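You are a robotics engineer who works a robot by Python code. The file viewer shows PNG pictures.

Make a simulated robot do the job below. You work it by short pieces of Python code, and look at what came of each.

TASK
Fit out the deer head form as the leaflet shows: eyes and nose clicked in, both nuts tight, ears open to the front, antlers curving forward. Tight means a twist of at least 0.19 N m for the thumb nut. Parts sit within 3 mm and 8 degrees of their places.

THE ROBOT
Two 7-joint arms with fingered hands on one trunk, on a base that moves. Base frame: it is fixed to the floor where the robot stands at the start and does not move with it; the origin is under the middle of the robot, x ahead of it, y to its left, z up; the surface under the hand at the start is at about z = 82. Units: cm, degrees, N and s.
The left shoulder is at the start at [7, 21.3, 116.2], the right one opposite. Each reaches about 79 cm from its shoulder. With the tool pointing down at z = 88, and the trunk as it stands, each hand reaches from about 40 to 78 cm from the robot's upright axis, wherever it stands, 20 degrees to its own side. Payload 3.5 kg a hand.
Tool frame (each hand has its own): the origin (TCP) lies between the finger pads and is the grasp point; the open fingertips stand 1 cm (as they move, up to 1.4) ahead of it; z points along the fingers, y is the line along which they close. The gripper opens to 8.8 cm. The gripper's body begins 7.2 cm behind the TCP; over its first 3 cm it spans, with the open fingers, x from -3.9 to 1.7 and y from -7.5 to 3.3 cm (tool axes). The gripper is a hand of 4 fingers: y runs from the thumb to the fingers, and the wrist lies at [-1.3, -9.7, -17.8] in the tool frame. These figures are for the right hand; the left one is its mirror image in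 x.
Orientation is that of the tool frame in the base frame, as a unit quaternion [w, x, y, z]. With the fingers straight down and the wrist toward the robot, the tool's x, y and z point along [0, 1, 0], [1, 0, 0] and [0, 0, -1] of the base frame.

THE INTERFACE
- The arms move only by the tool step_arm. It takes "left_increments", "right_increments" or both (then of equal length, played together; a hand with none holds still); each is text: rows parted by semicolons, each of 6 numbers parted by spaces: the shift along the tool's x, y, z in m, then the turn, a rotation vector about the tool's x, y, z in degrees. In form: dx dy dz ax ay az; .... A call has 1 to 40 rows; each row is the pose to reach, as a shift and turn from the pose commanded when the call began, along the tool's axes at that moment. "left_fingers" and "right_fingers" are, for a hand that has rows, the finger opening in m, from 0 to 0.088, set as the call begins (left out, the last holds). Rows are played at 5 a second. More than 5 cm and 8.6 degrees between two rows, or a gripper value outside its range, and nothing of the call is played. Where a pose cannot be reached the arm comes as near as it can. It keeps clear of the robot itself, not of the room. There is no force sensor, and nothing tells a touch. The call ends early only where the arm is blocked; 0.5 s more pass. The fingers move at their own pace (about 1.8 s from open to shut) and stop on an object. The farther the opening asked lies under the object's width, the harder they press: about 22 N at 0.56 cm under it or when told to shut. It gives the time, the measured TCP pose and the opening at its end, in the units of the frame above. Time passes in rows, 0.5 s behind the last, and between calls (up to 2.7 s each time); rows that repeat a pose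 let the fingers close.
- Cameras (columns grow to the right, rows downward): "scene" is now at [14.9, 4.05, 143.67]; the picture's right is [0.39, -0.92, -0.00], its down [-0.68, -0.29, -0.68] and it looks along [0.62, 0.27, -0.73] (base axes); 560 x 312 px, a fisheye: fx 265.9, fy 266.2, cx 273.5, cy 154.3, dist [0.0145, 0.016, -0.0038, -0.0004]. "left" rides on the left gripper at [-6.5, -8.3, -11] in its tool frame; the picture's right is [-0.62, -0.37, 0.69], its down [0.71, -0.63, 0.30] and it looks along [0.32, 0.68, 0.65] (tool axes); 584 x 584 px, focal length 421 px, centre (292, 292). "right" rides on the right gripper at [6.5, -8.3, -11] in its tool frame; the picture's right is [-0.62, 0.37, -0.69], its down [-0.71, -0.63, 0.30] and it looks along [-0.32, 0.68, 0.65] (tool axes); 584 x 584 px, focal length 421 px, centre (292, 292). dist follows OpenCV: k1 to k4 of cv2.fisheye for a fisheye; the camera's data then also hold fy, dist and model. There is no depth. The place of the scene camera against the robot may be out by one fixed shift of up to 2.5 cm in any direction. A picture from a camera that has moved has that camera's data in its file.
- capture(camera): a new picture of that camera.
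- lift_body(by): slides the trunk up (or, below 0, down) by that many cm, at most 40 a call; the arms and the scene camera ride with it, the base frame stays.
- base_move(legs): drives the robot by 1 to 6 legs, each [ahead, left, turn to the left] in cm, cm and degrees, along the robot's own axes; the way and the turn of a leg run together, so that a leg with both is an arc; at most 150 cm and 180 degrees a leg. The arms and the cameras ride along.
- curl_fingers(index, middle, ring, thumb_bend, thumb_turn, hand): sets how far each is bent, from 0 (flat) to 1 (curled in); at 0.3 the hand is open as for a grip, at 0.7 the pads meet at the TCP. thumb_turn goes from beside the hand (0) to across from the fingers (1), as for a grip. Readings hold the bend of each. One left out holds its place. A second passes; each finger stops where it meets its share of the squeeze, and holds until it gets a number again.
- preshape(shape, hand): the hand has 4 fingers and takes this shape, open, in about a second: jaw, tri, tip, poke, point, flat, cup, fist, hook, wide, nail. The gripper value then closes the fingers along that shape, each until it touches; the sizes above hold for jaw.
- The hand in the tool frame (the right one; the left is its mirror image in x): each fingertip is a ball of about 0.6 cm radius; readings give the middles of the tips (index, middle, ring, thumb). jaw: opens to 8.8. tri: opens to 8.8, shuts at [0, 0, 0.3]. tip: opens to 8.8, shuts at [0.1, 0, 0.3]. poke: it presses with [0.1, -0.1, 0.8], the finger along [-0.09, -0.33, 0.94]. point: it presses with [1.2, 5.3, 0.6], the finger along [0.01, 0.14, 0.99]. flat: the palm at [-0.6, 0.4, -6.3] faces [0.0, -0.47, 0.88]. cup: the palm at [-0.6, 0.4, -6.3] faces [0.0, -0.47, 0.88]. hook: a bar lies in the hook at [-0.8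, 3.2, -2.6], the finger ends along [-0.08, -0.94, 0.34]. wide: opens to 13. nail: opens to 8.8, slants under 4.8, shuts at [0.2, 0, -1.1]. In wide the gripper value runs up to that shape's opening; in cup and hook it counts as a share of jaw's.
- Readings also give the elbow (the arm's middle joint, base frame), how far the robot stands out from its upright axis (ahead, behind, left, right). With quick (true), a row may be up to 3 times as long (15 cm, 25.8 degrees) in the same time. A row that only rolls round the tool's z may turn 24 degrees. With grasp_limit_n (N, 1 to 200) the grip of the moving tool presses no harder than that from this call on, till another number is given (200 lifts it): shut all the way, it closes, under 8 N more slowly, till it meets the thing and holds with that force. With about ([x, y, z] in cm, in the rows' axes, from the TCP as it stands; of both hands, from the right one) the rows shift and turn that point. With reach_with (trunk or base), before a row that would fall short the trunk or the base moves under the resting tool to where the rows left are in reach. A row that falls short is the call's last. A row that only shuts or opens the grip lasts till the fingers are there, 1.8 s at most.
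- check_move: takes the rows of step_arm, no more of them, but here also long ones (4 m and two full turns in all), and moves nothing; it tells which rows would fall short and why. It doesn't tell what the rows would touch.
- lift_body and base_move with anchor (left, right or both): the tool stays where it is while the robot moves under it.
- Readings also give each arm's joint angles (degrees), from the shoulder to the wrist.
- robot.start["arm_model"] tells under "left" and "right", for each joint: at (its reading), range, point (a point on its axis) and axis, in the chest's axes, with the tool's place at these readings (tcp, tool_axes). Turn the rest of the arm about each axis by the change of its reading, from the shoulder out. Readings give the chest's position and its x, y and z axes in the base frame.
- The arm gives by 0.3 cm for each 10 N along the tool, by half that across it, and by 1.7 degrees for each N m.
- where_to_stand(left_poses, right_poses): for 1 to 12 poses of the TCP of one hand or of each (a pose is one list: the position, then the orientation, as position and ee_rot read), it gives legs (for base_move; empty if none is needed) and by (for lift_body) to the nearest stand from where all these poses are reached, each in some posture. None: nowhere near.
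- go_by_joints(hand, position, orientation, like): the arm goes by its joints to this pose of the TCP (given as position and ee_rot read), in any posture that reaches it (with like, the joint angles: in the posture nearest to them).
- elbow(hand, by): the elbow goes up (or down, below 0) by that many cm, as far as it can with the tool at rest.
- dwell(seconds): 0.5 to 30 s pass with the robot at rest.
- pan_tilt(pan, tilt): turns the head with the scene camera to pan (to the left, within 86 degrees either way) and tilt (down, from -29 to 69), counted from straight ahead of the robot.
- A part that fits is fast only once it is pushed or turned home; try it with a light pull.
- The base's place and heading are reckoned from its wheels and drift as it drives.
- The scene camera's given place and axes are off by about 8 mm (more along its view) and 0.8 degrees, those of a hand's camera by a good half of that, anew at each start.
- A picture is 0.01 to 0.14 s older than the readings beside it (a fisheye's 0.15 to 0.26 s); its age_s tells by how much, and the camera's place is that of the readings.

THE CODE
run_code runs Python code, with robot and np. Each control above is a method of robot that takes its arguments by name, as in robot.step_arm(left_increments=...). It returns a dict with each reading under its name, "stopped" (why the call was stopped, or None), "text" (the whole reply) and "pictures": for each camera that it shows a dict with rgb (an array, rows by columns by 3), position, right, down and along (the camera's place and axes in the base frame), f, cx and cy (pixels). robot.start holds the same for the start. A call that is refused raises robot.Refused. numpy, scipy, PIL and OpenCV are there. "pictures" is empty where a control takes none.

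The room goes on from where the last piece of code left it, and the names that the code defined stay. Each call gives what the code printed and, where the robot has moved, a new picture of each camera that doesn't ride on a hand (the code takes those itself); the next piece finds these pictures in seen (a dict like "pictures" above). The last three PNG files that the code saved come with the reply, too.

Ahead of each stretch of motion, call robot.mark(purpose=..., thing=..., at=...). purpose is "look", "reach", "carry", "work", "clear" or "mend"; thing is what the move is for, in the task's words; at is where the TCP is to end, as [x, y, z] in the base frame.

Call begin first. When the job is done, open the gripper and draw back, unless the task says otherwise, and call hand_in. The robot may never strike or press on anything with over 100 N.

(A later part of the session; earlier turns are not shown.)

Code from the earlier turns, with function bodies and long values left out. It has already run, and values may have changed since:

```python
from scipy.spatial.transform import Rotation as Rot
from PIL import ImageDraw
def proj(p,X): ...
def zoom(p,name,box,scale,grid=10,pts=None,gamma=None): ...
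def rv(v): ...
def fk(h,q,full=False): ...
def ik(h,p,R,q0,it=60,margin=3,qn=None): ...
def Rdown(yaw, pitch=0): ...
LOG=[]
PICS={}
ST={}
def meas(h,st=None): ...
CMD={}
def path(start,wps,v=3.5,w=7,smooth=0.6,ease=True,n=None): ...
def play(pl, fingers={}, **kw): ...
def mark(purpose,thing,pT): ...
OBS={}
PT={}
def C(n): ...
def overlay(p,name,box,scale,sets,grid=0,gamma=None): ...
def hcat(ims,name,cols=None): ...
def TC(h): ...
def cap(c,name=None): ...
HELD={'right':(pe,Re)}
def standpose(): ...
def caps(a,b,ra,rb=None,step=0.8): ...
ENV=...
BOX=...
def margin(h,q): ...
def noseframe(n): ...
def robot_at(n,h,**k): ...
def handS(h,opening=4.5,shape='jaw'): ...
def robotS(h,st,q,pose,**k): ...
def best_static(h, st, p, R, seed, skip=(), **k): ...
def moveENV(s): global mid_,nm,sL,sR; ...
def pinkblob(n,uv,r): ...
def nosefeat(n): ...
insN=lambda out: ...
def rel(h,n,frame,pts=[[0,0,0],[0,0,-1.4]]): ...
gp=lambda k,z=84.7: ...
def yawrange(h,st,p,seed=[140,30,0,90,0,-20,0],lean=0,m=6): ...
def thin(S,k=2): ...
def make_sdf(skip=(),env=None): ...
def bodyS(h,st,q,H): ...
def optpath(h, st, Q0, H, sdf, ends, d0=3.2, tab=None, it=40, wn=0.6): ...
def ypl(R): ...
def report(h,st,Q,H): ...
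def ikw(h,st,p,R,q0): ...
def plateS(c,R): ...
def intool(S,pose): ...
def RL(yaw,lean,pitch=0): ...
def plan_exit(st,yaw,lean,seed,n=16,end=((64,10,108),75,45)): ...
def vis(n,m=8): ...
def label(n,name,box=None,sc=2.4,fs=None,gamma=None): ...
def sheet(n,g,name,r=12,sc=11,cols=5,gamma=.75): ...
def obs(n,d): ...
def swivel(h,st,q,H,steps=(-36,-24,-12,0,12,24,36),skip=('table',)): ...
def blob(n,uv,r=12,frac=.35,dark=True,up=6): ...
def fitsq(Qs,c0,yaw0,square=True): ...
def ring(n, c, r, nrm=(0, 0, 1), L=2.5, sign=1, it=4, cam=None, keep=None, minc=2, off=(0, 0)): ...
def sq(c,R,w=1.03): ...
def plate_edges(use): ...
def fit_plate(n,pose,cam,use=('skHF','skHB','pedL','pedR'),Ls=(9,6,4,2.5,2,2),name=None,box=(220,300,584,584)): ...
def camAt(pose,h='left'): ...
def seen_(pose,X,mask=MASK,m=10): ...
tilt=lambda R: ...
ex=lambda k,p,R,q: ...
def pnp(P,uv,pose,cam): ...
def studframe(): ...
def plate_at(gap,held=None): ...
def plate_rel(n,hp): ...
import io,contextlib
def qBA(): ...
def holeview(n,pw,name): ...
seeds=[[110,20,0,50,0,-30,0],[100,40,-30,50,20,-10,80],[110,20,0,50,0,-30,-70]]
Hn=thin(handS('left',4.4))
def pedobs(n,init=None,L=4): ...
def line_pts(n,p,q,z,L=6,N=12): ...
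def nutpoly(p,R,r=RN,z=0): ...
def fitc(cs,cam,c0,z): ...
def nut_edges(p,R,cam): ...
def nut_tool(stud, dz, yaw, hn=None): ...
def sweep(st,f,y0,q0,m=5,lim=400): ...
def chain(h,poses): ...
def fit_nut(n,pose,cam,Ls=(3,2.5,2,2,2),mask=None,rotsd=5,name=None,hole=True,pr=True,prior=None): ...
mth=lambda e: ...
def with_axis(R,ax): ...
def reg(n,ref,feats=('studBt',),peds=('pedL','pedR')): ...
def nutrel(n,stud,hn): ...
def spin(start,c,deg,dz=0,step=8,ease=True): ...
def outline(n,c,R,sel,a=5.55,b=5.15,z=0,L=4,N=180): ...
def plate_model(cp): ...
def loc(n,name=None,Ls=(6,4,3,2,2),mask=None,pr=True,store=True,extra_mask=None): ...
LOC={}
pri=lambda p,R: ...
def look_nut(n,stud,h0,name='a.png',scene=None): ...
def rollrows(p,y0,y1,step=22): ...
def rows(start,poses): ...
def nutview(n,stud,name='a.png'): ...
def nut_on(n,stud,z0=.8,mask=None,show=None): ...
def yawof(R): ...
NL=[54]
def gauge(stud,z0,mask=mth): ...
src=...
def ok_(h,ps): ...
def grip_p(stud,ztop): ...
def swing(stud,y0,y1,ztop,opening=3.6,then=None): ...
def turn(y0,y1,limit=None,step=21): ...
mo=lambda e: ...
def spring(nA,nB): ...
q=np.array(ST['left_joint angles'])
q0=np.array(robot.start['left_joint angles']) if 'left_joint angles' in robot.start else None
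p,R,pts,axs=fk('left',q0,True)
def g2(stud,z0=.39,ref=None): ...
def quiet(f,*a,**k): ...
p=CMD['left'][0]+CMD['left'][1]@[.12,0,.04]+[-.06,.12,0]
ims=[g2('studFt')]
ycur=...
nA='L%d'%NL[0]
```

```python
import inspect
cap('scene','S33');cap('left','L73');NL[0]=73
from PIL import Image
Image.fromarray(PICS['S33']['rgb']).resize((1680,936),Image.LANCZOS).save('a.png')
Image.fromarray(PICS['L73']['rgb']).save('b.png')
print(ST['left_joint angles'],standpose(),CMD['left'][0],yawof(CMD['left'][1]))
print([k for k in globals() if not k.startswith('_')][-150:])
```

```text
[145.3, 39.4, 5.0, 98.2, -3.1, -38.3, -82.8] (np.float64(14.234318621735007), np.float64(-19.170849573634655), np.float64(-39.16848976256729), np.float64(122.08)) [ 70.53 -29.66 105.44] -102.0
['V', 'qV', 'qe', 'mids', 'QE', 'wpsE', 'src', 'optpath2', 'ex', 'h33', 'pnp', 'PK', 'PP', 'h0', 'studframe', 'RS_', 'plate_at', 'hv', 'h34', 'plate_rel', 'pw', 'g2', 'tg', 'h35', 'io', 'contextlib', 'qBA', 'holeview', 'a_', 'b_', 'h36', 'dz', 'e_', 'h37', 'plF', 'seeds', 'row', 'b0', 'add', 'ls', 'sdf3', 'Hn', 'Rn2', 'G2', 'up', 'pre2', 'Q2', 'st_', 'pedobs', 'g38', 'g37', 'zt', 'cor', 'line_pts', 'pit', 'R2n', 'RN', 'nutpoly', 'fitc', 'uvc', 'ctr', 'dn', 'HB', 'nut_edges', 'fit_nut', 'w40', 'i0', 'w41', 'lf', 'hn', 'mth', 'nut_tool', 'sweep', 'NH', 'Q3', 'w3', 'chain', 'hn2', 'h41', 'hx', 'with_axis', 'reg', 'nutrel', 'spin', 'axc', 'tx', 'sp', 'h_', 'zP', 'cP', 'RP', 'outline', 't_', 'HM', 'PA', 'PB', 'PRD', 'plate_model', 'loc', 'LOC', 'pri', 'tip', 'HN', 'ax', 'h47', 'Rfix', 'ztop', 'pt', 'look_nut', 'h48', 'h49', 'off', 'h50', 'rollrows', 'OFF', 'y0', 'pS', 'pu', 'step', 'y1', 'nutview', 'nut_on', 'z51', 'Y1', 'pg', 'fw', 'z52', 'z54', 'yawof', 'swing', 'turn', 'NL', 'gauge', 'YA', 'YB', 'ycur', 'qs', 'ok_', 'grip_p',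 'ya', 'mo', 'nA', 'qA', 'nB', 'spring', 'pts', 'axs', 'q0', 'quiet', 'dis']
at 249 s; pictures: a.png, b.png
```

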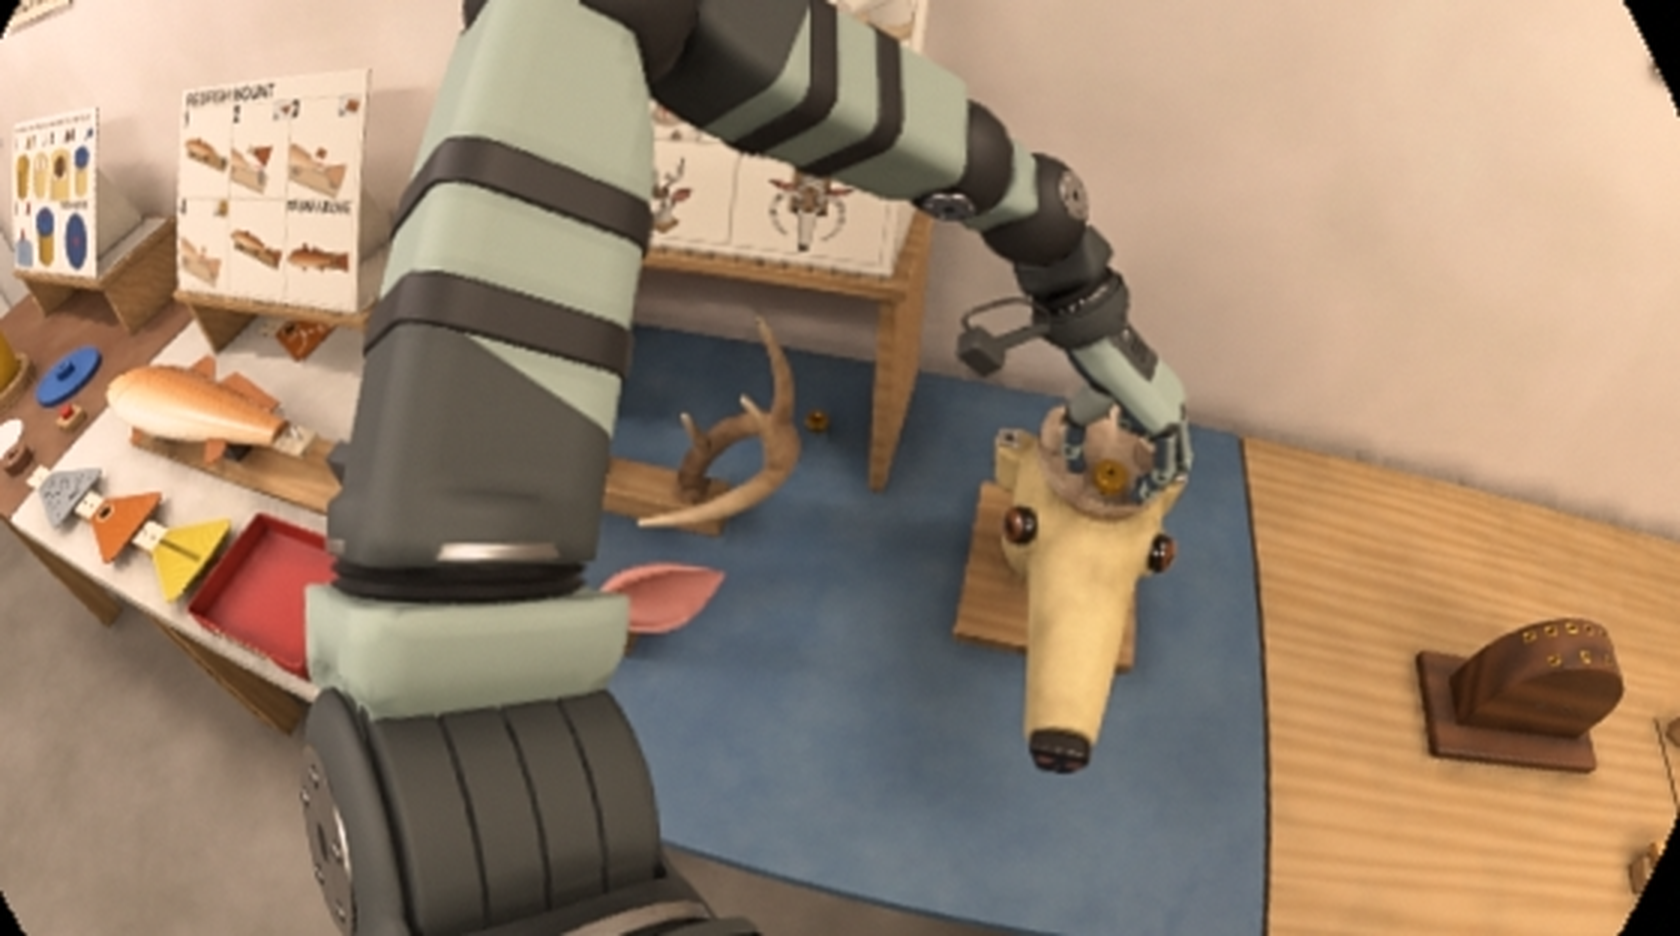

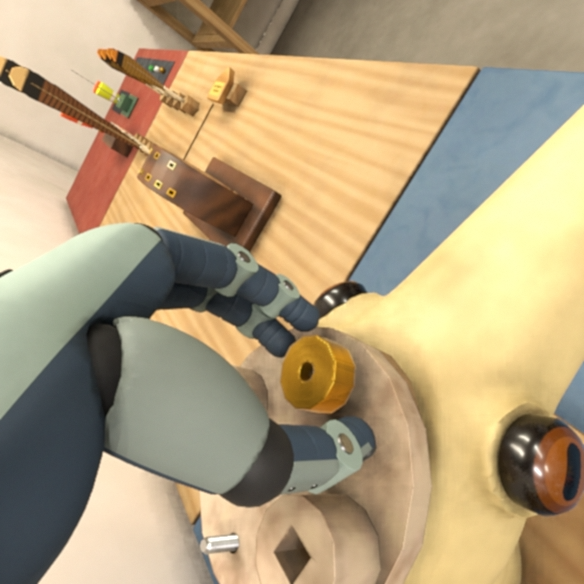

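```python
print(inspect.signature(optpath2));print(type(src));print(src[:1800] if isinstance(src,str) else '')
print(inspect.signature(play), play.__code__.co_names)
c=C('S33');u,v=proj(c,PT['nut1']);print(PT['nut1'],u,v)
im=overlay(PICS['S33'],None,(u-20,v-20,u+20,v+20),16,[proj(c,nutpoly(np.r_[PT['nut1'][:2],83.7],np.eye(3))),proj(c,nutpoly(np.r_[PT['nut1'][:2],82.6],np.eye(3)))],gamma=.6)
im2=zoom(PICS['S33'],None,(u-20,v-20,u+20,v+20),16,0,gamma=.6)
hcat([im,im2],'a.png')
print(Hn.shape, HELD['left'])
print([ (k,sorted(OBS[k])) for k in OBS if 'nut' in k])
```

```text
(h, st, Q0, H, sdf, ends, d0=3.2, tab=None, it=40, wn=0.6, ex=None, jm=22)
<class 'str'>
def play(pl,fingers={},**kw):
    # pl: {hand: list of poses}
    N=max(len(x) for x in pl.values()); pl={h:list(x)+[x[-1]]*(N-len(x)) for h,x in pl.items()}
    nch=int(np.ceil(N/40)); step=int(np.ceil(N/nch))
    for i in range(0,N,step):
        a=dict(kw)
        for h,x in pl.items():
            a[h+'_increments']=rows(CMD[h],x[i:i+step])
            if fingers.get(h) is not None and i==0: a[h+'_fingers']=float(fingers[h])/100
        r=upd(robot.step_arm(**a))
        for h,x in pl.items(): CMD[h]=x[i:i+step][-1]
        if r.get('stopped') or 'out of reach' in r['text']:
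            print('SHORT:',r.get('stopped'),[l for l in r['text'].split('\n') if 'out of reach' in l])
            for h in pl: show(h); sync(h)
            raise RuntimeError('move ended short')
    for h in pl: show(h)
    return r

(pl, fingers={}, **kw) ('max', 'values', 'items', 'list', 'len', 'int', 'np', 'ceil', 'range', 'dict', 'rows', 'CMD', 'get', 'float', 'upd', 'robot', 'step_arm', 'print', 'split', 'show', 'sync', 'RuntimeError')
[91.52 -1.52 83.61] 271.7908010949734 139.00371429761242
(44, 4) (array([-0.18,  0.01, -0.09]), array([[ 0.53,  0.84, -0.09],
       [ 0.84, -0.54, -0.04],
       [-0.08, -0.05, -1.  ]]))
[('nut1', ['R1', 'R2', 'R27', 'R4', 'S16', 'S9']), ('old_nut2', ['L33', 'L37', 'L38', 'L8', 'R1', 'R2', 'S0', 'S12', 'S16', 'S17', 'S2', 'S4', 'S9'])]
at 249 s; pictures: a.png
```

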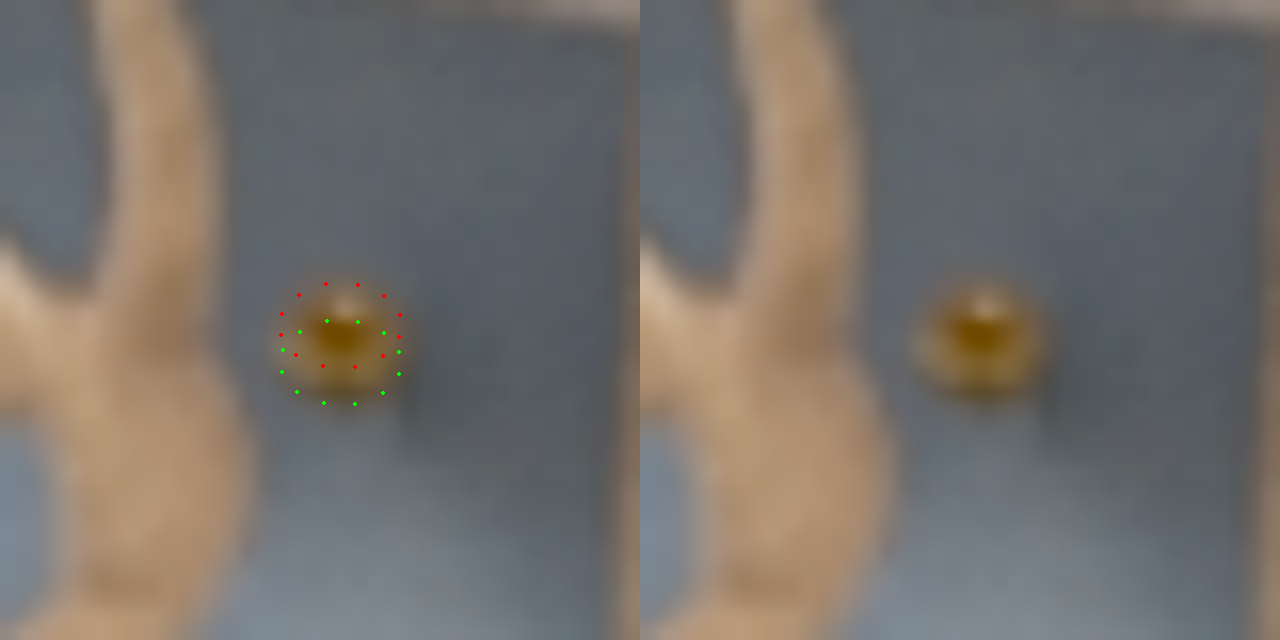

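```python
ims=[]
for n in PICS:
    c=C(n)
    d=PT['nut1']-c['position']
    if d@c['along']<5: continue
    u,v=proj(c,PT['nut1']);H_,W_=PICS[n]['rgb'].shape[:2]
    if 5<u<W_-5 and 5<v<H_-5 and n[0]!='S':
        px=PICS[n]['rgb'][int(v)-3:int(v)+4,int(u)-3:int(u)+4].reshape(-1,3).astype(float)
        gold=((px[:,0]>px[:,2]*2.0)&(px[:,0]>50)).mean()
        if gold>.3:
            r=max(int(421*3/np.linalg.norm(d)),12)
            im=zoom(PICS[n],None,(u-r,v-r,u+r,v+r),160/r,0,gamma=.6);ImageDraw.Draw(im).text((3,3),n+' %.0f'%np.linalg.norm(d),fill=(255,255,0));ims.append(im)
print(len(ims));hcat(ims,'a.png',4)
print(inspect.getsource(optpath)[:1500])
```

```text
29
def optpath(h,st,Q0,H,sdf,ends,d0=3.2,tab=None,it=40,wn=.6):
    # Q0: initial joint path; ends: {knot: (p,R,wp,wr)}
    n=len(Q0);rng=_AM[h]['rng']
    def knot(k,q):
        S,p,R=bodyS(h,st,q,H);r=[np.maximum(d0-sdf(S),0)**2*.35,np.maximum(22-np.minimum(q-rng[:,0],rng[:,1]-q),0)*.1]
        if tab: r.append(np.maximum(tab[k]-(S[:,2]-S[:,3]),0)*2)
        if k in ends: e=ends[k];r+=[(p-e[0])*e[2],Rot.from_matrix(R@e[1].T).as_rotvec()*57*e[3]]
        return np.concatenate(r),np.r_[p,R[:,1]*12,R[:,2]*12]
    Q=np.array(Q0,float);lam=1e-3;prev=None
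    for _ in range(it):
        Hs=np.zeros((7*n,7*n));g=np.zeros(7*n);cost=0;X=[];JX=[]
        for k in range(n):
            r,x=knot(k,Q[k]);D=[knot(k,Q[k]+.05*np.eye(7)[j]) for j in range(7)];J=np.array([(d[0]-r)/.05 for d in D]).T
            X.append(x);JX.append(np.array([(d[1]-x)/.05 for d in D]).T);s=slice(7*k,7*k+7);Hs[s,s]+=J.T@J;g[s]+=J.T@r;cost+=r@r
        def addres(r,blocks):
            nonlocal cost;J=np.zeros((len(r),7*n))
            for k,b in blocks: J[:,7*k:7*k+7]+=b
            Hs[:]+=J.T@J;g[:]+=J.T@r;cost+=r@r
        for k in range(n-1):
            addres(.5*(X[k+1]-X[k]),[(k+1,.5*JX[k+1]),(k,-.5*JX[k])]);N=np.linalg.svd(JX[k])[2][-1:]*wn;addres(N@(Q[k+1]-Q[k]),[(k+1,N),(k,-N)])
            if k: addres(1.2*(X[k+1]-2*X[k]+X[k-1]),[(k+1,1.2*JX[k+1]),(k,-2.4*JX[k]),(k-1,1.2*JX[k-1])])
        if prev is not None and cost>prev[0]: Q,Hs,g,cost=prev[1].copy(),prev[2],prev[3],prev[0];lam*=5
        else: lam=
at 249 s; pictures: none, as the robot has not moved
```

```python
hcat([i.resize((200,200)) for i in ims],'b.png',8)
```

```text
at 249 s; pictures: b.png
```

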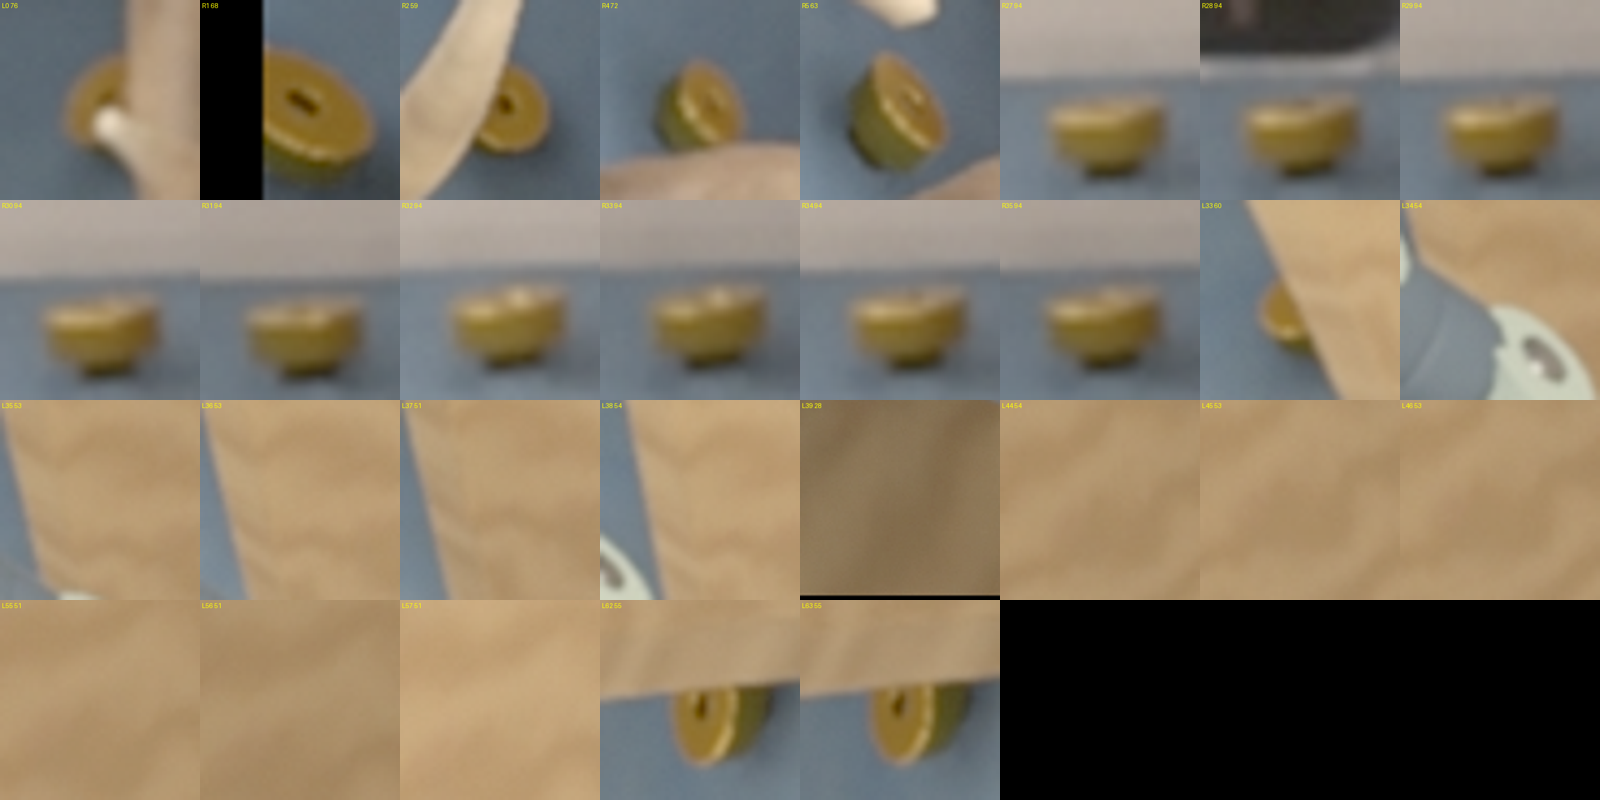

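```python
st=standpose();print(st)
for n in ['L62','L63']:
    c=camAt(LOC[n]);u,v=proj(c,PT['nut1']);print(n,u,v)
n='L62';c=camAt(LOC[n]);u,v=proj(c,PT['nut1'])
pn=np.r_[PT['nut1'][:2],83.75]
overlay(PICS[n],'a.png',(u-25,v-25,u+25,v+25),14,[proj(c,nutpoly(pn,np.eye(3))),proj(c,nutpoly(pn-[0,0,1.1],np.eye(3))),[proj(c,pn)]],gamma=.6,grid=5)
pg=np.r_[PT['nut1'][:2],83.55]
for pit in (0,8):
  for ln in (0,6,12,18,24):
    o=[]
    for y in (-10,0,10,20,30):
        r=best_static('left',st,pg,RL(y,ln,pit),seeds[0],('table',),opening=4.2)
        o.append(f"{y}: {r[0]:.1f}/{r[1][0]:.1f} {r[1][1][0][:2]}-{r[1][1][1]} m{r[1][2]}" if r else f'{y}: none')
    print(pit,ln,' | '.join(o))
```

```text
(np.float64(14.234318621735007), np.float64(-19.170849573634655), np.float64(-39.16848976256729), np.float64(122.08))
L62 212.28341690438143 545.1459752432695
L63 211.72021206181313 544.5868767377135
0 0 -10: -3.3/0.7 fo-antR m56 | 0: -3.6/-0.5 fo-antR m57 | 10: -3.5/-1.7 ha-legR m46 | 20: -3.6/-1.8 ha-legR m60 | 30: -2.7/-1.5 ha-legR m57
0 6 -10: -3.4/1.2 wr-shelf m53 | 0: -3.3/0.9 ha-legR m56 | 10: -3.6/-0.9 ha-legR m58 | 20: -3.5/-2.3 ha-legR m50 | 30: -3.8/-2.0 ha-legR m61
0 12 -10: -1.4/1.6 wr-shelf m48 | 0: -3.4/1.8 wr-shelf m55 | 10: -3.9/0.4 ha-legR m60 | 20: -3.7/-1.0 ha-legR m61 | 30: -3.9/-2.2 ha-legR m50
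0 18 -10: -1.0/2.3 wr-shelf m41 | 0: -1.7/2.6 wr-shelf m52 | 10: -3.1/1.8 ha-legR m58 | 20: -3.8/0.2 ha-legR m63 | 30: -3.7/-1.0 ha-legR m61
0 24 -10: 0.2/2.9 ha-antR m25 | 0: -0.2/2.7 wr-antR m42 | 10: -1.6/1.8 wr-antR m54 | 20: -2.9/0.5 wr-antR m62 | 30: -3.6/-0.5 wr-antR m66
8 0 -10: -3.8/0.6 wr-antR m63 | 0: -3.6/-0.1 wr-antR m65 | 10: -3.8/-1.8 wr-antR m33 | 20: -3.6/-1.3 ha-legR m62 | 30: -2.3/-1.6 ha-legR m59
8 6 -10: -3.1/1.3 wr-antR m58 | 0: -3.8/0.2 wr-antR m64 | 10: -3.6/-0.5 wr-antR m66 | 20: -3.7/-1.8 wr-antR m33 | 30: -3.4/-1.4 ha-legR m63
8 12 -10: -2.0/2.0 wr-antR m44 | 0: -2.9/0.6 wr-antR m61 | 10: -3.7/-0.6 wr-antR m66 | 20: -3.8/-1.2 wr-antR m66 | 30: -3.7/-2.2 ha-legR m47
8 18 -10: -1.2/1.4 ha-antR m45 | 0: -2.2/1.0 wr-antR m48 | 10: -2.7/-0.4 wr-antR m64 | 20: -3.5/-1.6 wr-antR m68 | 30: -3.7/-2.1 wr-antR m64
8 24 -10: 1.0/1.0 ha-antR m33 | 0: -2.1/1.1 wr-antR m39 | 10: -2.6/-0.2 wr-antR m48 | 20: -2.3/-1.6 wr-antR m67 | 30: -3.5/-2.8 wr-antR m68
at 249 s; pictures: a.png
```

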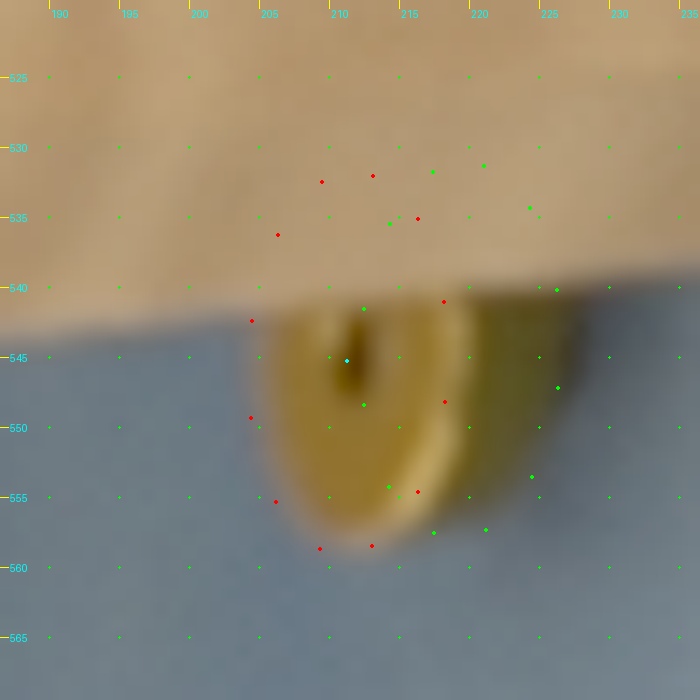

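```python
print(ENV['plate'].round(1)[:,2].max(),ENV['plate'].shape, ENV['plate'][-6:].round(1))
ENV['top']=np.vstack([caps(PT['studBt']-[0,0,1.2],PT['studBt']-[0,0,.3],.3,.3,.4),[[*PT['studFt'][:2],104.9,1.4]],[[*PT['pedL'][:2],104.9,1.8]],[[*PT['pedR'][:2],104.9,1.8]]])
sdf4=make_sdf(('table',))
PT['nut1']=np.array([91.52,-1.55,83.73])
Rg=RL(-2,20);pg=PT['nut1']-[0,0,.5]-Rg@[0,0,.3]
print(pg)
r=best_static('left',st,pg,Rg,seeds[0],('table',),opening=4.2);print(r)
Hn=thin(handS('left',4.2))
q_now=np.array(ST['left_joint angles'])
w=[(np.array([70.5,-29.7,108.0]),Rdown(-95)),(np.array([74,-18,106]),RL(-50,8)),(np.array([78,-9,95]),RL(-10,18)),(np.array([84,-4,88]),RL(-2,20)),(pg+[0,0,3],Rg)]
ps=path(w[0],w[1:],n=13,ease=False);Q0=[ikw('left',st,*w[0],q_now)]
for p,R in ps: Q0.append(ikw('left',st,p,R,Q0[-1]))
report('left',st,Q0,Hn)
swivel('left',st,r[1][3],Hn,steps=(-24,-18,-12,-6,0,6,12,18,24))
```

```text
105.0 (46, 4) [[ 74.4 -26.2 105.    1.6]
 [ 74.5 -33.3 105.    1.6]
 [ 70.5 -29.8 104.1   0.3]
 [ 70.5 -29.8 105.    0.3]
 [ 78.5 -29.7 104.1   0.3]
 [ 78.5 -29.7 105.    0.3]]
[91.52 -1.45 83.51]
(-0.5, (2.8, ('wrist', 'antR'), 48, array([ 89.,  63.,  16.,  50., -18., -13., -15.])))
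[ 70.5 -29.7 108. ] [-95.   0.  -0.] top 1.8 low 107.0 [150.  39.   5. 101.   0. -35. -76.]
[ 71.2 -27.3 107.6] [-86.   1.   2.] top 0.4 low 106.6 [154.  43.   1. 104.   3. -31. -72.]
[ 72.  -24.8 107.2] [-76.   1.   3.] top 0.8 low 106.1 [159.  46.  -3. 107.   6. -27. -68.]
[ 72.7 -22.4 106.7] [-67.   1.   5.] top -0.2 low 105.7 [163.  48.  -7. 109.   9. -23. -64.]
[ 73.4 -19.9 106.3] [-57.   0.   7.] top 1.4 low 105.3 [167.  47. -14. 111.   6. -19. -57.]
[ 74.2 -17.6 105.3] [-48.   0.   9.] top 3.8 low 104.3 [166.  42. -24. 112.  -4. -15. -48.]
[ 75.1 -15.5 102.9] [-39.   1.  11.] shelf 3.3 low 101.9 [166.  46. -27. 113.  -3.  -9. -44.]
[ 76.  -13.4 100.4] [-30.   1.  13.] shelf 1.7 low 99.3 [166.  50. -30. 113.  -3.  -3. -40.]
[ 77.  -11.3  97.8] [-20.   1.  15.] antR -0.2 low 96.8 [165.  54. -32. 112.  -3.   2. -36.]
[78.1 -9.2 95.2] [-12.   0.  18.] antR -2.1 low 94.2 [163.  59. -33. 109.  -2.   6. -32.]
[80.4 -7.  92.2] [-7.  0. 19.] antR -2.4 low 91.2 [158.  65. -29. 101.  -2.   6. -32.]
[83.3 -4.7 89.1] [-3.  0. 20.] antR -1.3 low 88.1 [148.  73. -19.  91.   0.   3. -34.]
[87.1 -3.  87.4] [-2. -0. 20.] antR 0.9 low 86.4 [124.  76.   5.  77.   1.  -4. -35.]
[91.5 -1.4 86.5] [-2.  0. 20.] shelf 0.5 low 85.5 [100.  68.  18.  57.  -8. -14. -25.]
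J3 1 ez 119 shelf 2.5 | J3 4 ez 119 shelf 2.6 | J3 8 ez 119 shelf 2.7 | J3 12 ez 119 shelf 2.7 | J3 16 ez 119 shelf 2.7 | J3 20 ez 119 shelf 2.7 | J3 24 ez 119 shelf 2.7 | J3 28 ez 119 shelf 2.7 | J3 33 ez 119 shelf 2.7
at 249 s; pictures: none, as the robot has not moved
```

```python
import time
t0=time.time()
w=[(np.array([70.5,-29.7,108.2]),Rdown(-98)),(np.array([73,-21,109]),RL(-60,5)),(np.array([76,-13,100]),RL(-25,5)),(np.array([80,-8,90]),RL(-5,10)),(np.array([86,-4,86.5]),RL(-2,18)),(pg+[-.3,0,2.3],Rg)]
ps=path(w[0],w[1:],n=15,ease=False);Q0=[ikw('left',st,*w[0],q_now)]
for p,R in ps: Q0.append(ikw('left',st,p,R,Q0[-1]))
n=len(Q0)
Q4=optpath2('left',st,Q0,Hn,sdf4,{0:(*w[0],6,3),n-1:(*w[-1],6,3)},d0=3.6,tab=[85.5]*(n-1)+[84],it=45)
report('left',st,Q4,Hn);print(time.time()-t0)
```

```text
[ 70.5 -29.7 108.3] [-98.  -0.   0.] top 2.0 low 107.3 [149.  30.  -6.  99. -19. -37. -70.]
[ 70.4 -27.  109.3] [-90.  -5.   6.] top 2.0 low 108.2 [152.  30.  -8.  98. -15. -42. -61.]
[ 70.4 -24.4 109.6] [-81. -10.  10.] top 2.9 low 108.3 [155.  29. -11.  99. -10. -45. -55.]
[ 70.3 -21.9 109.3] [-71. -16.  11.] top 2.3 low 107.7 [157.  28. -13. 101.  -5. -44. -48.]
[ 70.3 -19.7 108.2] [-60. -21.   9.] top 2.7 low 106.4 [157.  26. -15. 104.  -0. -41. -42.]
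[ 70.3 -17.8 106.5] [-48. -25.   5.] top 2.6 low 104.4 [156.  23. -16. 107.   5. -36. -35.]
[ 70.4 -16.2 104.4] [-35. -28.  -1.] top 3.9 low 102.2 [154.  21. -16. 109.  10. -30. -26.]
[ 70.5 -14.7 102.1] [-21. -28.  -7.] form 5.2 low 99.8 [150.  19. -16. 111.  14. -24. -17.]
[ 71.  -13.2  99.7] [ -8. -27. -13.] form 5.6 low 97.5 [145.  18. -15. 111.  19. -20.  -6.]
[ 71.9 -11.7  97.4] [  4. -24. -16.] antR 4.6 low 95.2 [140.  18. -14. 109.  22. -18.   3.]
[ 73.6 -10.   95.1] [ 14. -22. -17.] antR 2.8 low 93.1 [134.  20. -14. 104.  24. -17.  10.]
[76.4 -8.  92.9] [ 19. -20. -13.] legR 1.7 low 91.0 [130.  25. -16.  98.  22. -16.  14.]
[81.  -5.8 90.8] [ 18. -19.  -3.] shelf 0.8 low 89.0 [127.  35. -17.  88.  14. -14.  11.]
[84.8 -3.1 88.7] [  8. -13.  18.] shelf 1.1 low 87.3 [127.  55. -19.  80.  -6. -10.  -1.]
[87.9 -1.9 86.8] [ 2. -5. 24.] shelf 1.7 low 85.9 [115.  62. -10.  68. -19.  -9.  -7.]
[91.1 -1.4 85.7] [-2.  0. 20.] shelf 1.5 low 84.7 [100.  61.  -1.  56. -23. -10.  -9.]
8.213340282440186
at 249 s; pictures: none, as the robot has not moved
```

```python
t0=time.time()
def stat(st,p,R,H,seed,sdf=sdf4):
    q,e=ik('left',rv([0,0,st[2]]).T@(p-[st[0],st[1],st[3]]),rv([0,0,st[2]]).T@R,seed,margin=2)
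    if e>.03: return None
    out=[];pc,Rr=fk('left',q)
    for sgn in (1,-1):
        qq=q.copy();Np=None
        for i in range(6):
            S=bodyS('left',st,qq,H)[0];d=sdf(S);out.append((round(float(d.min()),1),int(d.argmin()),round(margin('left',qq)),qq.round()))
            pp,RR,pts,axs=fk('left',qq,True);N=np.linalg.svd(np.r_[np.cross(axs,pp-pts).T,15*axs.T])[2][-1];N=N*sgn*np.sign(N[2]) if Np is None else N*np.sign(N@Np);Np=N
            qq,e=ik('left',pc,Rr,qq+N*18,margin=2)
            if e>.03: break
    return max(out,key=lambda o:(min(o[2],15),o[0]))
seed=[89,63,16,50,-18,-13,-15]
for z in (122.08,114,106):
    res=[]
    for y in (-20,-10,0,10,20,40,60):
        for ln in (5,12,20,28,36):
            for pit in (-6,0,6):
                R=RL(y,ln,pit);r=stat((*st[:3],z),pg+[0,0,1.2],R,Hn,seed)
                if r: res.append((r[0],y,ln,pit,r[1],r[2],r[3]))
    res.sort(key=lambda x:-x[0]);print(z)
    for r in res[:8]: print('  ',r)
print(time.time()-t0,len(Hn))
```

```text
122.08
   (3.5, 0, 36, -6, 48, 30, array([ 63.,  66.,  52.,  32., -21., -34.,  -9.]))
   (3.4, 0, 36, 0, 38, 26, array([ 64.,  63.,  28.,  28., -42., -19.,  10.]))
   (3.3, -10, 28, 0, 56, 15, array([ 58.,  60.,  41.,  17., -38., -34.,  -2.]))
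   (3.3, 10, 36, -6, 45, 38, array([ 82.,  57.,  -6.,  40., -43.,  -5.,  31.]))
   (3.1, 0, 28, 0, 46, 43, array([ 85.,  63.,  10.,  45., -31., -13.,  -0.]))
   (2.6, 20, 28, -6, 46, 59, array([99., 67., 17., 61., -3., -4., -1.]))
   (2.4, -10, 12, 6, 39, 55, array([ 98.,  63.,   8.,  57., -18.,  -6., -27.]))
   (2.3, -10, 5, 6, 46, 61, array([103.,  61.,   3.,  63., -12.,   0., -30.]))
114
   (3.7, -10, 36, 0, 38, 39, array([ 90.,  72.,  27.,  41., -28., -38., -12.]))
   (3.5, -10, 36, -6, 47, 32, array([ 85.,  69.,  32.,  34., -25., -46.,  -9.]))
   (3.5, 0, 36, -6, 46, 49, array([109.,  69.,   3.,  51., -25., -29.,  -1.]))
   (3.4, 0, 36, 0, 38, 48, array([110.,  66.,  -8.,  54., -36., -17.,   3.]))
   (3.2, 10, 36, -6, 45, 42, array([111.,  55., -28.,  58., -42.,  -6.,  26.]))
   (3.1, -20, 28, 0, 47, 31, array([ 87.,  68.,  29.,  33., -28., -45., -20.]))
   (3.1, 0, 28, 0, 46, 51, array([119.,  62., -16.,  61., -28., -14.,  -2.]))
   (2.9, -10, 28, 0, 46, 50, array([110.,  70.,   8.,  52., -18., -30., -21.]))
106
   (3.7, -10, 36, 0, 38, 39, array([131.,  70.,  -9.,  53., -24., -38., -12.]))
   (3.7, 0, 36, -6, 46, 32, array([138.,  64., -21.,  59., -23., -31.,   1.]))
   (3.6, -10, 36, -6, 47, 44, array([124.,  69.,  -2.,  46., -22., -46.,  -7.]))
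   (3.4, 0, 36, 0, 38, 42, array([128.,  88.,  41.,  64.,  32., -21., -50.]))
   (3.2, -20, 28, 0, 46, 43, array([123.,  67.,  -5.,  45., -27., -45., -16.]))
   (3.2, 0, 28, 0, 46, 40, array([130.,  50., -41.,  65., -42., -12.,  13.]))
   (3.1, -10, 28, 0, 46, 31, array([139.,  65., -17.,  60., -17., -33., -17.]))
   (3.1, 10, 36, -6, 46, 38, array([128.,  49., -44.,  64., -46.,  -9.,  31.]))
22.52120327949524 44
at 249 s; pictures: none, as the robot has not moved
```

```python
t0=time.time()
sdfx=lambda S:2*sdf4(S)
Rpre=RL(0,26);ppre=pg+[-.6,0,1.9]
w=[(np.array([70.5,-29.7,108.2]),Rdown(-98)),(np.array([72,-21,109]),RL(-60,8)),(np.array([74,-13,100]),RL(-15,8,-10)),(np.array([79,-7,89]),RL(10,22,-12)),(np.array([85,-3,86]),RL(8,28,-8)),(ppre,Rpre)]
ps=path(w[0],w[1:],n=17,ease=False);Q0=[ikw('left',st,*w[0],q_now)]
for p,R in ps: Q0.append(ikw('left',st,p,R,Q0[-1]))
n=len(Q0)
Q4=optpath2('left',st,Q0,Hn,sdfx,{0:(*w[0],12,6),n-1:(*w[-1],12,6)},d0=6.6,tab=[85.0]*(n-1)+[84],it=70)
report('left',st,Q4,Hn);print(time.time()-t0)
```

```text
[ 70.5 -29.7 108.3] [-98.   0.   0.] top 2.0 low 107.3 [137.   7. -37.  92. -67. -25. -47.]
[ 70.1 -29.3 109.3] [-94.  -2.   2.] top 2.7 low 108.3 [139.   5. -38.  94. -66. -26. -43.]
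[ 69.7 -28.7 110. ] [-90.  -3.   4.] top 3.0 low 108.9 [141.   4. -38.  95. -65. -27. -39.]
[ 69.5 -27.8 110.4] [-87.  -5.   5.] top 3.2 low 109.2 [142.   3. -39.  96. -64. -28. -36.]
[ 69.3 -26.9 110.5] [-83.  -7.   5.] top 3.3 low 109.3 [143.   2. -41.  98. -63. -28. -34.]
[ 69.1 -25.8 110.5] [-80.  -8.   5.] top 3.3 low 109.3 [144.   1. -42. 101. -62. -27. -33.]
[ 69.  -24.7 110.4] [-77. -10.   4.] top 3.5 low 109.0 [145.  -1. -44. 104. -61. -26. -33.]
[ 69.1 -23.4 110. ] [-74. -11.   2.] top 3.8 low 108.6 [145.  -3. -46. 107. -59. -24. -35.]
[ 69.3 -22.1 109.4] [-72. -11.  -2.] top 3.3 low 107.9 [145.  -5. -49. 111. -57. -20. -38.]
[ 69.7 -20.6 108.5] [-69. -11.  -7.] top 3.0 low 106.9 [144.  -8. -51. 116. -55. -14. -42.]
[ 70.6 -19.  107.1] [-66. -10. -13.] top 3.0 low 105.6 [143.  -9. -52. 120. -52.  -5. -46.]
[ 72.2 -17.2 105. ] [-62.  -7. -20.] top 2.6 low 103.6 [139.  -8. -53. 124. -50.   7. -50.]
[ 74.9 -14.9 102.2] [-58.  -2. -24.] form 4.2 low 100.9 [133.  -2. -53. 123. -50.  20. -54.]
[ 79.  -10.9  98.6] [-53.   7. -22.] antR 2.2 low 97.3 [127.  16. -52. 114. -55.  27. -58.]
[85.2 -3.7 94.4] [-43.  20.  -3.] antR 1.8 low 92.5 [117.  46. -47.  81. -67.  16. -46.]
[88.6 -0.6 91.3] [-28.  20.  17.] shelf 2.4 low 89.4 [ 98.  64. -19.  50. -63.   0. -20.]
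[90.4 -0.1 88.5] [-14.  11.  28.] antR 2.3 low 87.1 [ 76.  65.   5.  33. -56.  -9.   1.]
[90.9 -1.4 85.4] [-0.  0. 26.] shelf 2.4 low 84.4 [ 93.  58.  -9.  49. -38.  -5.   8.]
16.69725012779236
at 249 s; pictures: none, as the robot has not moved
```

```python
def topview(Ss,name=None,lim=((50,100),(-42,30),(80,130)),sc=11):
    ims=[]
    for ax in ((1,0),(0,2),(1,2)):
        W,Hh=[(lim[k][1]-lim[k][0])*sc for k in ax];im=Image.new('RGB',(W,Hh),'white');d=ImageDraw.Draw(im)
        X=lambda x:((lim[1][1]-x) if ax[0]==1 else (x-lim[ax[0]][0]))*sc
        Y=lambda y:(lim[ax[1]][1]-y)*sc
        for k in (0,1):
            for g in range(lim[ax[k]][0]//10*10,lim[ax[k]][1]+1,10):
                if k==0: d.line([(X(g),0),(X(g),Hh)],fill=(225,225,225));d.text((X(g)+2,Hh-12),str(g),fill='black')
                else: d.line([(0,Y(g)),(W,Y(g))],fill=(225,225,225));d.text((2,Y(g)),str(g),fill='black')
        for k,(lo,hi) in BOX.items():
            if k in('table','wall'): continue
            xs=sorted([X(lo[ax[0]]),X(hi[ax[0]])]);ys=sorted([Y(lo[ax[1]]),Y(hi[ax[1]])]);d.rectangle([xs[0],ys[0],xs[1],ys[1]],outline=(160,100,0))
        for col,S in [((120,120,120),E) for E in ENV.values()]+list(zip([(255,0,0),(0,0,255),(0,160,0),(200,0,200),(0,170,170)]*3,Ss)):
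            for s in S: x,y,r=X(s[ax[0]]),Y(s[ax[1]]),s[3]*sc;d.ellipse([x-r,y-r,x+r,y+r],outline=col)
        ims.append(im)
    if name: hcat(ims,name,2)
q=ikw('left',st,ppre,Rpre,[93,63,5,50,-25,-10,-5]);print(q.round())
topview([bodyS('left',st,q,Hn)[0]],'a.png')
```

```text
[ 95.  64.   5.  53. -27. -11.  -5.]
at 249 s; pictures: a.png
```

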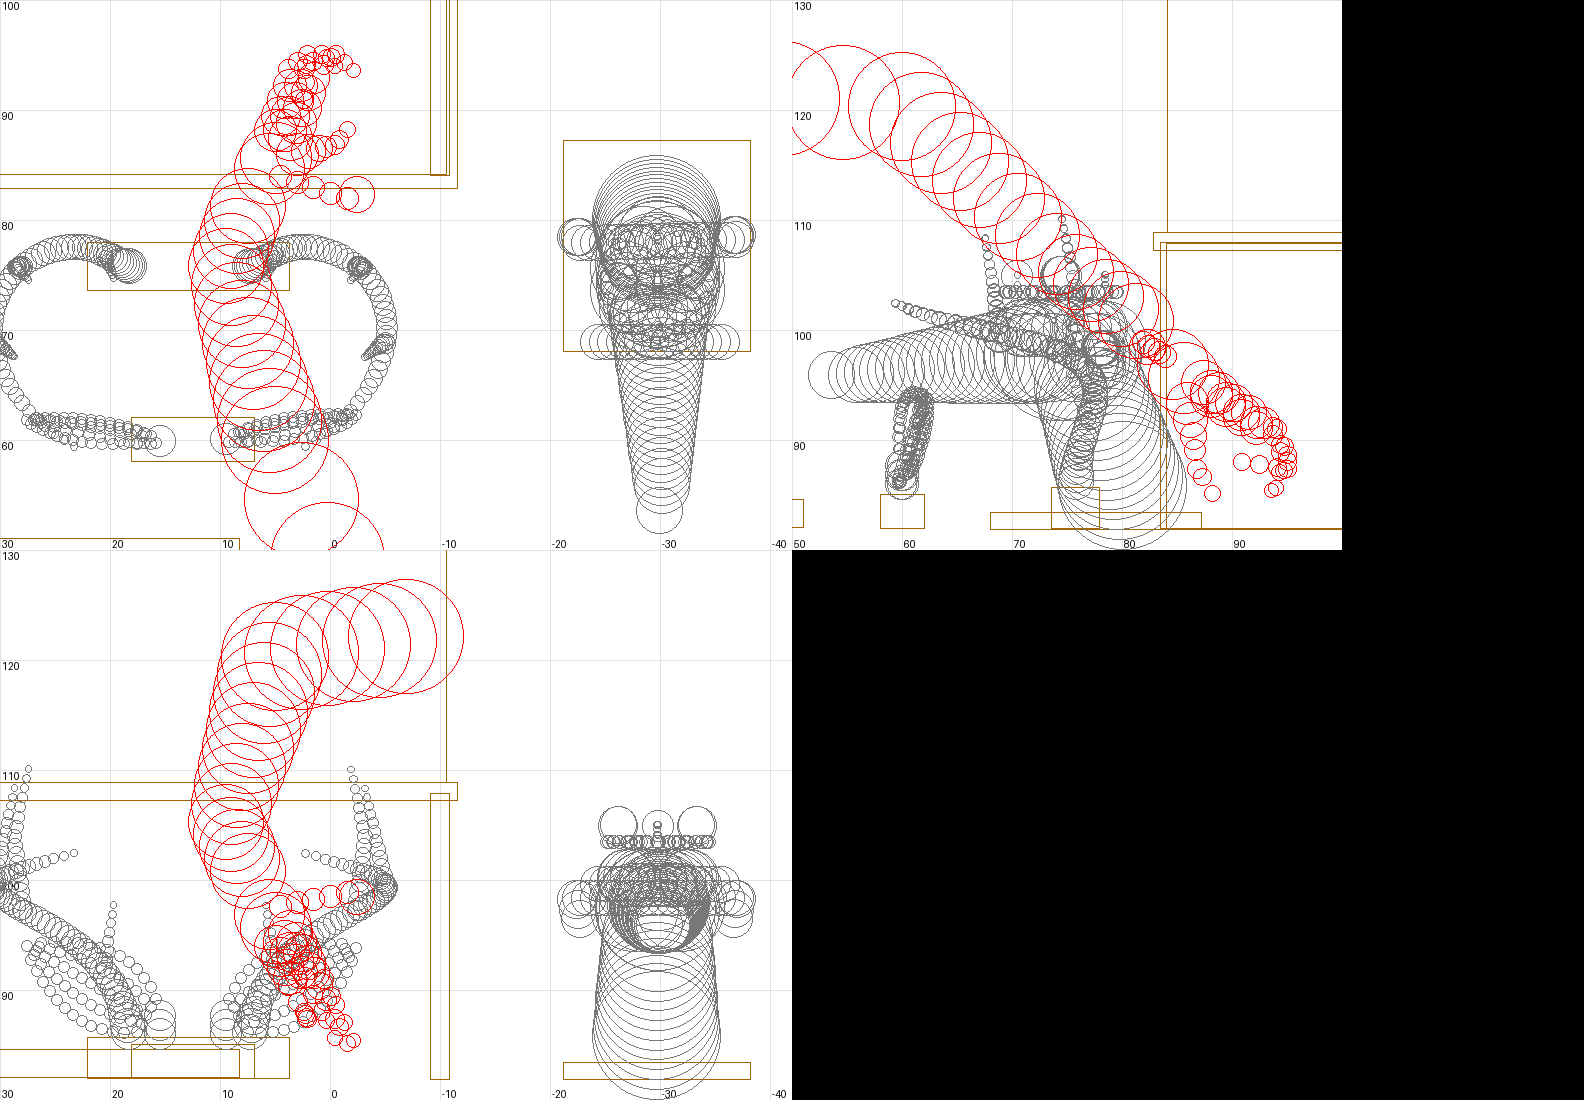

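```python
t0=time.time()
w=[(np.array([70.5,-29.7,108.2]),Rdown(-98)),(np.array([70,-18,114]),RL(-65,5,8)),(np.array([70,-2,116]),RL(-25,15,25)),(np.array([73,8,110]),RL(0,25,30)),(np.array([81,8,100]),RL(0,30,28)),(np.array([88,3,91]),RL(0,30,12)),(ppre,Rpre)]
ps=path(w[0],w[1:],n=21,ease=False);Q0=[ikw('left',st,*w[0],q_now)]
for p,R in ps: Q0.append(ikw('left',st,p,R,Q0[-1]))
n=len(Q0);report('left',st,Q0,Hn);print()
Q4=optpath2('left',st,Q0,Hn,sdfx,{0:(*w[0],12,6),n-1:(*w[-1],12,6)},d0=7,tab=[85.0]*(n-1)+[84],it=50)
report('left',st,Q4,Hn);print(time.time()-t0)
```

```text
[ 70.5 -29.7 108.2] [-98.   0.  -0.] top 1.9 low 107.2 [150.  39.   5.  99.  -1. -38. -78.]
[ 70.4 -27.  109.6] [-90.   2.   1.] top 2.5 low 108.5 [158.  43.   0. 105.   2. -35. -76.]
[ 70.3 -24.3 110.9] [-83.   4.   2.] top 4.5 low 109.7 [167.  43. -10. 109.  -2. -32. -70.]
[ 70.2 -21.5 112.2] [-75.   6.   3.] top 6.2 low 111.0 [166.  27. -31. 112. -31. -28. -56.]
[ 70.  -18.8 113.5] [-67.   8.   4.] top 8.2 low 112.1 [167.  20. -43. 115. -44. -24. -49.]
[ 70.  -15.9 114.2] [-60.  11.   6.] antR 10.3 low 112.8 [167.  18. -53. 118. -52. -20. -47.]
[ 70.  -12.9 114.6] [-53.  14.   7.] antR 8.3 low 113.0 [167.  18. -62. 121. -58. -16. -47.]
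[ 70.   -9.8 115. ] [-45.  18.   8.] antR 6.5 low 113.2 [167.  18. -70. 123. -64. -13. -47.]
[ 70.   -6.8 115.4] [-38.  21.  11.] antR 5.3 low 113.5 [167.  20. -78. 125. -69. -10. -46.]
[ 70.   -3.8 115.7] [-30.  23.  13.] antR 5.1 low 113.6 [167.  22. -85. 125. -74.  -7. -45.]
[ 70.5  -0.6 115. ] [-22.  26.  16.] antR 5.3 low 112.9 [167.  27. -90. 125. -78.  -3. -45.]
[ 71.4   2.6 113.2] [-14.  28.  19.] antR 4.6 low 111.0 [167.  34. -93. 123. -80.   2. -45.]
[ 72.5   5.7 111.2] [-6. 29. 22.] antR 6.2 low 109.0 [167.  40. -95. 119. -81.   7. -44.]
[ 74.    7.7 108.8] [-1. 29. 25.] shelf 5.8 low 106.5 [167.  47. -94. 114. -81.  12. -42.]
[ 76.3   8.  105.8] [ 0. 29. 27.] shelf 3.1 low 103.6 [166.  54. -88. 107. -77.  13. -39.]
[ 78.8   8.  102.7] [ 0. 29. 29.] shelf 0.8 low 100.5 [165.  60. -82.  98. -72.  13. -36.]
[81.2  7.6 99.7] [ 0. 27. 30.] shelf 0.9 low 97.6 [164.  66. -75.  91. -65.  10. -33.]
[83.5  6.2 96.8] [ 0. 22. 30.] shelf 2.5 low 94.9 [162.  70. -65.  85. -54.   6. -30.]
[85.7  4.7 94. ] [-0. 17. 30.] antR 2.6 low 92.2 [159.  74. -53.  80. -41.   0. -29.]
[87.8  2.9 91.1] [-0. 12. 30.] antR 3.3 low 89.6 [156.  82. -35.  74. -23.  -8. -34.]
[89.3  0.8 88.3] [ 0.  6. 28.] antR 2.2 low 87.0 [167. 103.  -3.  66.  22.  -9. -68.]
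[87.   1.5 85.4] [ 1.  1. 27.] antR -0.1 low 84.4 [167. 112.  11.  65.  36.  -2. -79.]

[ 70.5 -29.7 108.3] [-98.   0.   0.] top 2.0 low 107.3 [137.   6. -38.  92. -68. -24. -47.]
[ 71.3 -26.4 110.1] [-91.  -1.  -2.] top 2.8 low 109.1 [141.   5. -43.  98. -67. -23. -47.]
[ 72.  -23.2 111.4] [-84.  -2.  -4.] top 4.2 low 110.3 [145.   4. -48. 102. -65. -21. -47.]
[ 72.7 -20.1 112.4] [-78.  -3.  -6.] top 5.5 low 111.2 [147.   3. -52. 106. -63. -20. -47.]
[ 73.4 -16.9 113.1] [-72.  -4.  -9.] top 7.6 low 111.9 [149.   3. -56. 108. -61. -19. -48.]
[ 74.1 -13.8 113.7] [-66.  -4. -11.] leaflet 8.2 low 112.4 [151.   3. -60. 110. -58. -18. -48.]
[ 74.7 -10.8 114.1] [-60.  -4. -13.] leaflet 6.0 low 112.8 [152.   3. -63. 111. -56. -16. -48.]
[ 75.2  -7.8 114.3] [-55.  -4. -15.] leaflet 4.4 low 113.0 [152.   4. -66. 112. -54. -14. -47.]
[ 75.7  -4.9 114.2] [-49.  -3. -16.] antR 3.2 low 113.0 [153.   5. -69. 113. -52. -12. -47.]
[ 76.   -2.1 113.7] [-45.  -2. -17.] antR 2.9 low 112.5 [153.   8. -71. 113. -51. -10. -48.]
[ 76.2   0.4 112.5] [-41.  -1. -17.] antR 2.9 low 111.4 [153.  11. -73. 114. -50.  -7. -49.]
[ 76.    2.7 110.8] [-37.   1. -16.] antR 3.2 low 109.7 [154.  16. -74. 115. -49.  -3. -51.]
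[ 75.6   4.7 108.7] [-35.   4. -14.] leaflet 3.7 low 107.5 [155.  22. -76. 115. -50.  -0. -53.]
[ 75.2   6.6 106.4] [-33.   6. -12.] shelf 3.3 low 105.1 [157.  29. -77. 114. -51.   2. -57.]
[ 75.1   8.1 104.1] [-31.   9. -10.] shelf 3.1 low 102.6 [159.  36. -79. 112. -52.   3. -59.]
[ 75.4   9.4 101.8] [-29.  12.  -6.] shelf 3.0 low 100.2 [162.  44. -80. 108. -53.   3. -59.]
[76.4 10.1 99.6] [-26.  14.  -2.] shelf 3.2 low 97.9 [164.  51. -79. 103. -53.   3. -58.]
[78.2 10.3 97.5] [-22.  16.   2.] shelf 3.0 low 95.8 [166.  57. -77.  97. -50.   2. -54.]
[80.6  9.5 95.5] [-17.  16.   8.] shelf 3.7 low 93.7 [168.  63. -71.  91. -44.   0. -48.]
[83.5  7.5 93.1] [-11.  14.  14.] antR 2.9 low 91.4 [168.  70. -61.  85. -32.  -2. -44.]
[86.8  3.9 89.9] [-5.  9. 20.] antR 2.8 low 88.5 [149. 112.  31.  74.  36.   1. -87.]
[90.8 -1.4 85.4] [ 0.  0. 26.] shelf 2.3 low 84.4 [212. 105. -53.  54.  23. -12. -62.]
14.83564305305481
at 249 s; pictures: none, as the robot has not moved
```

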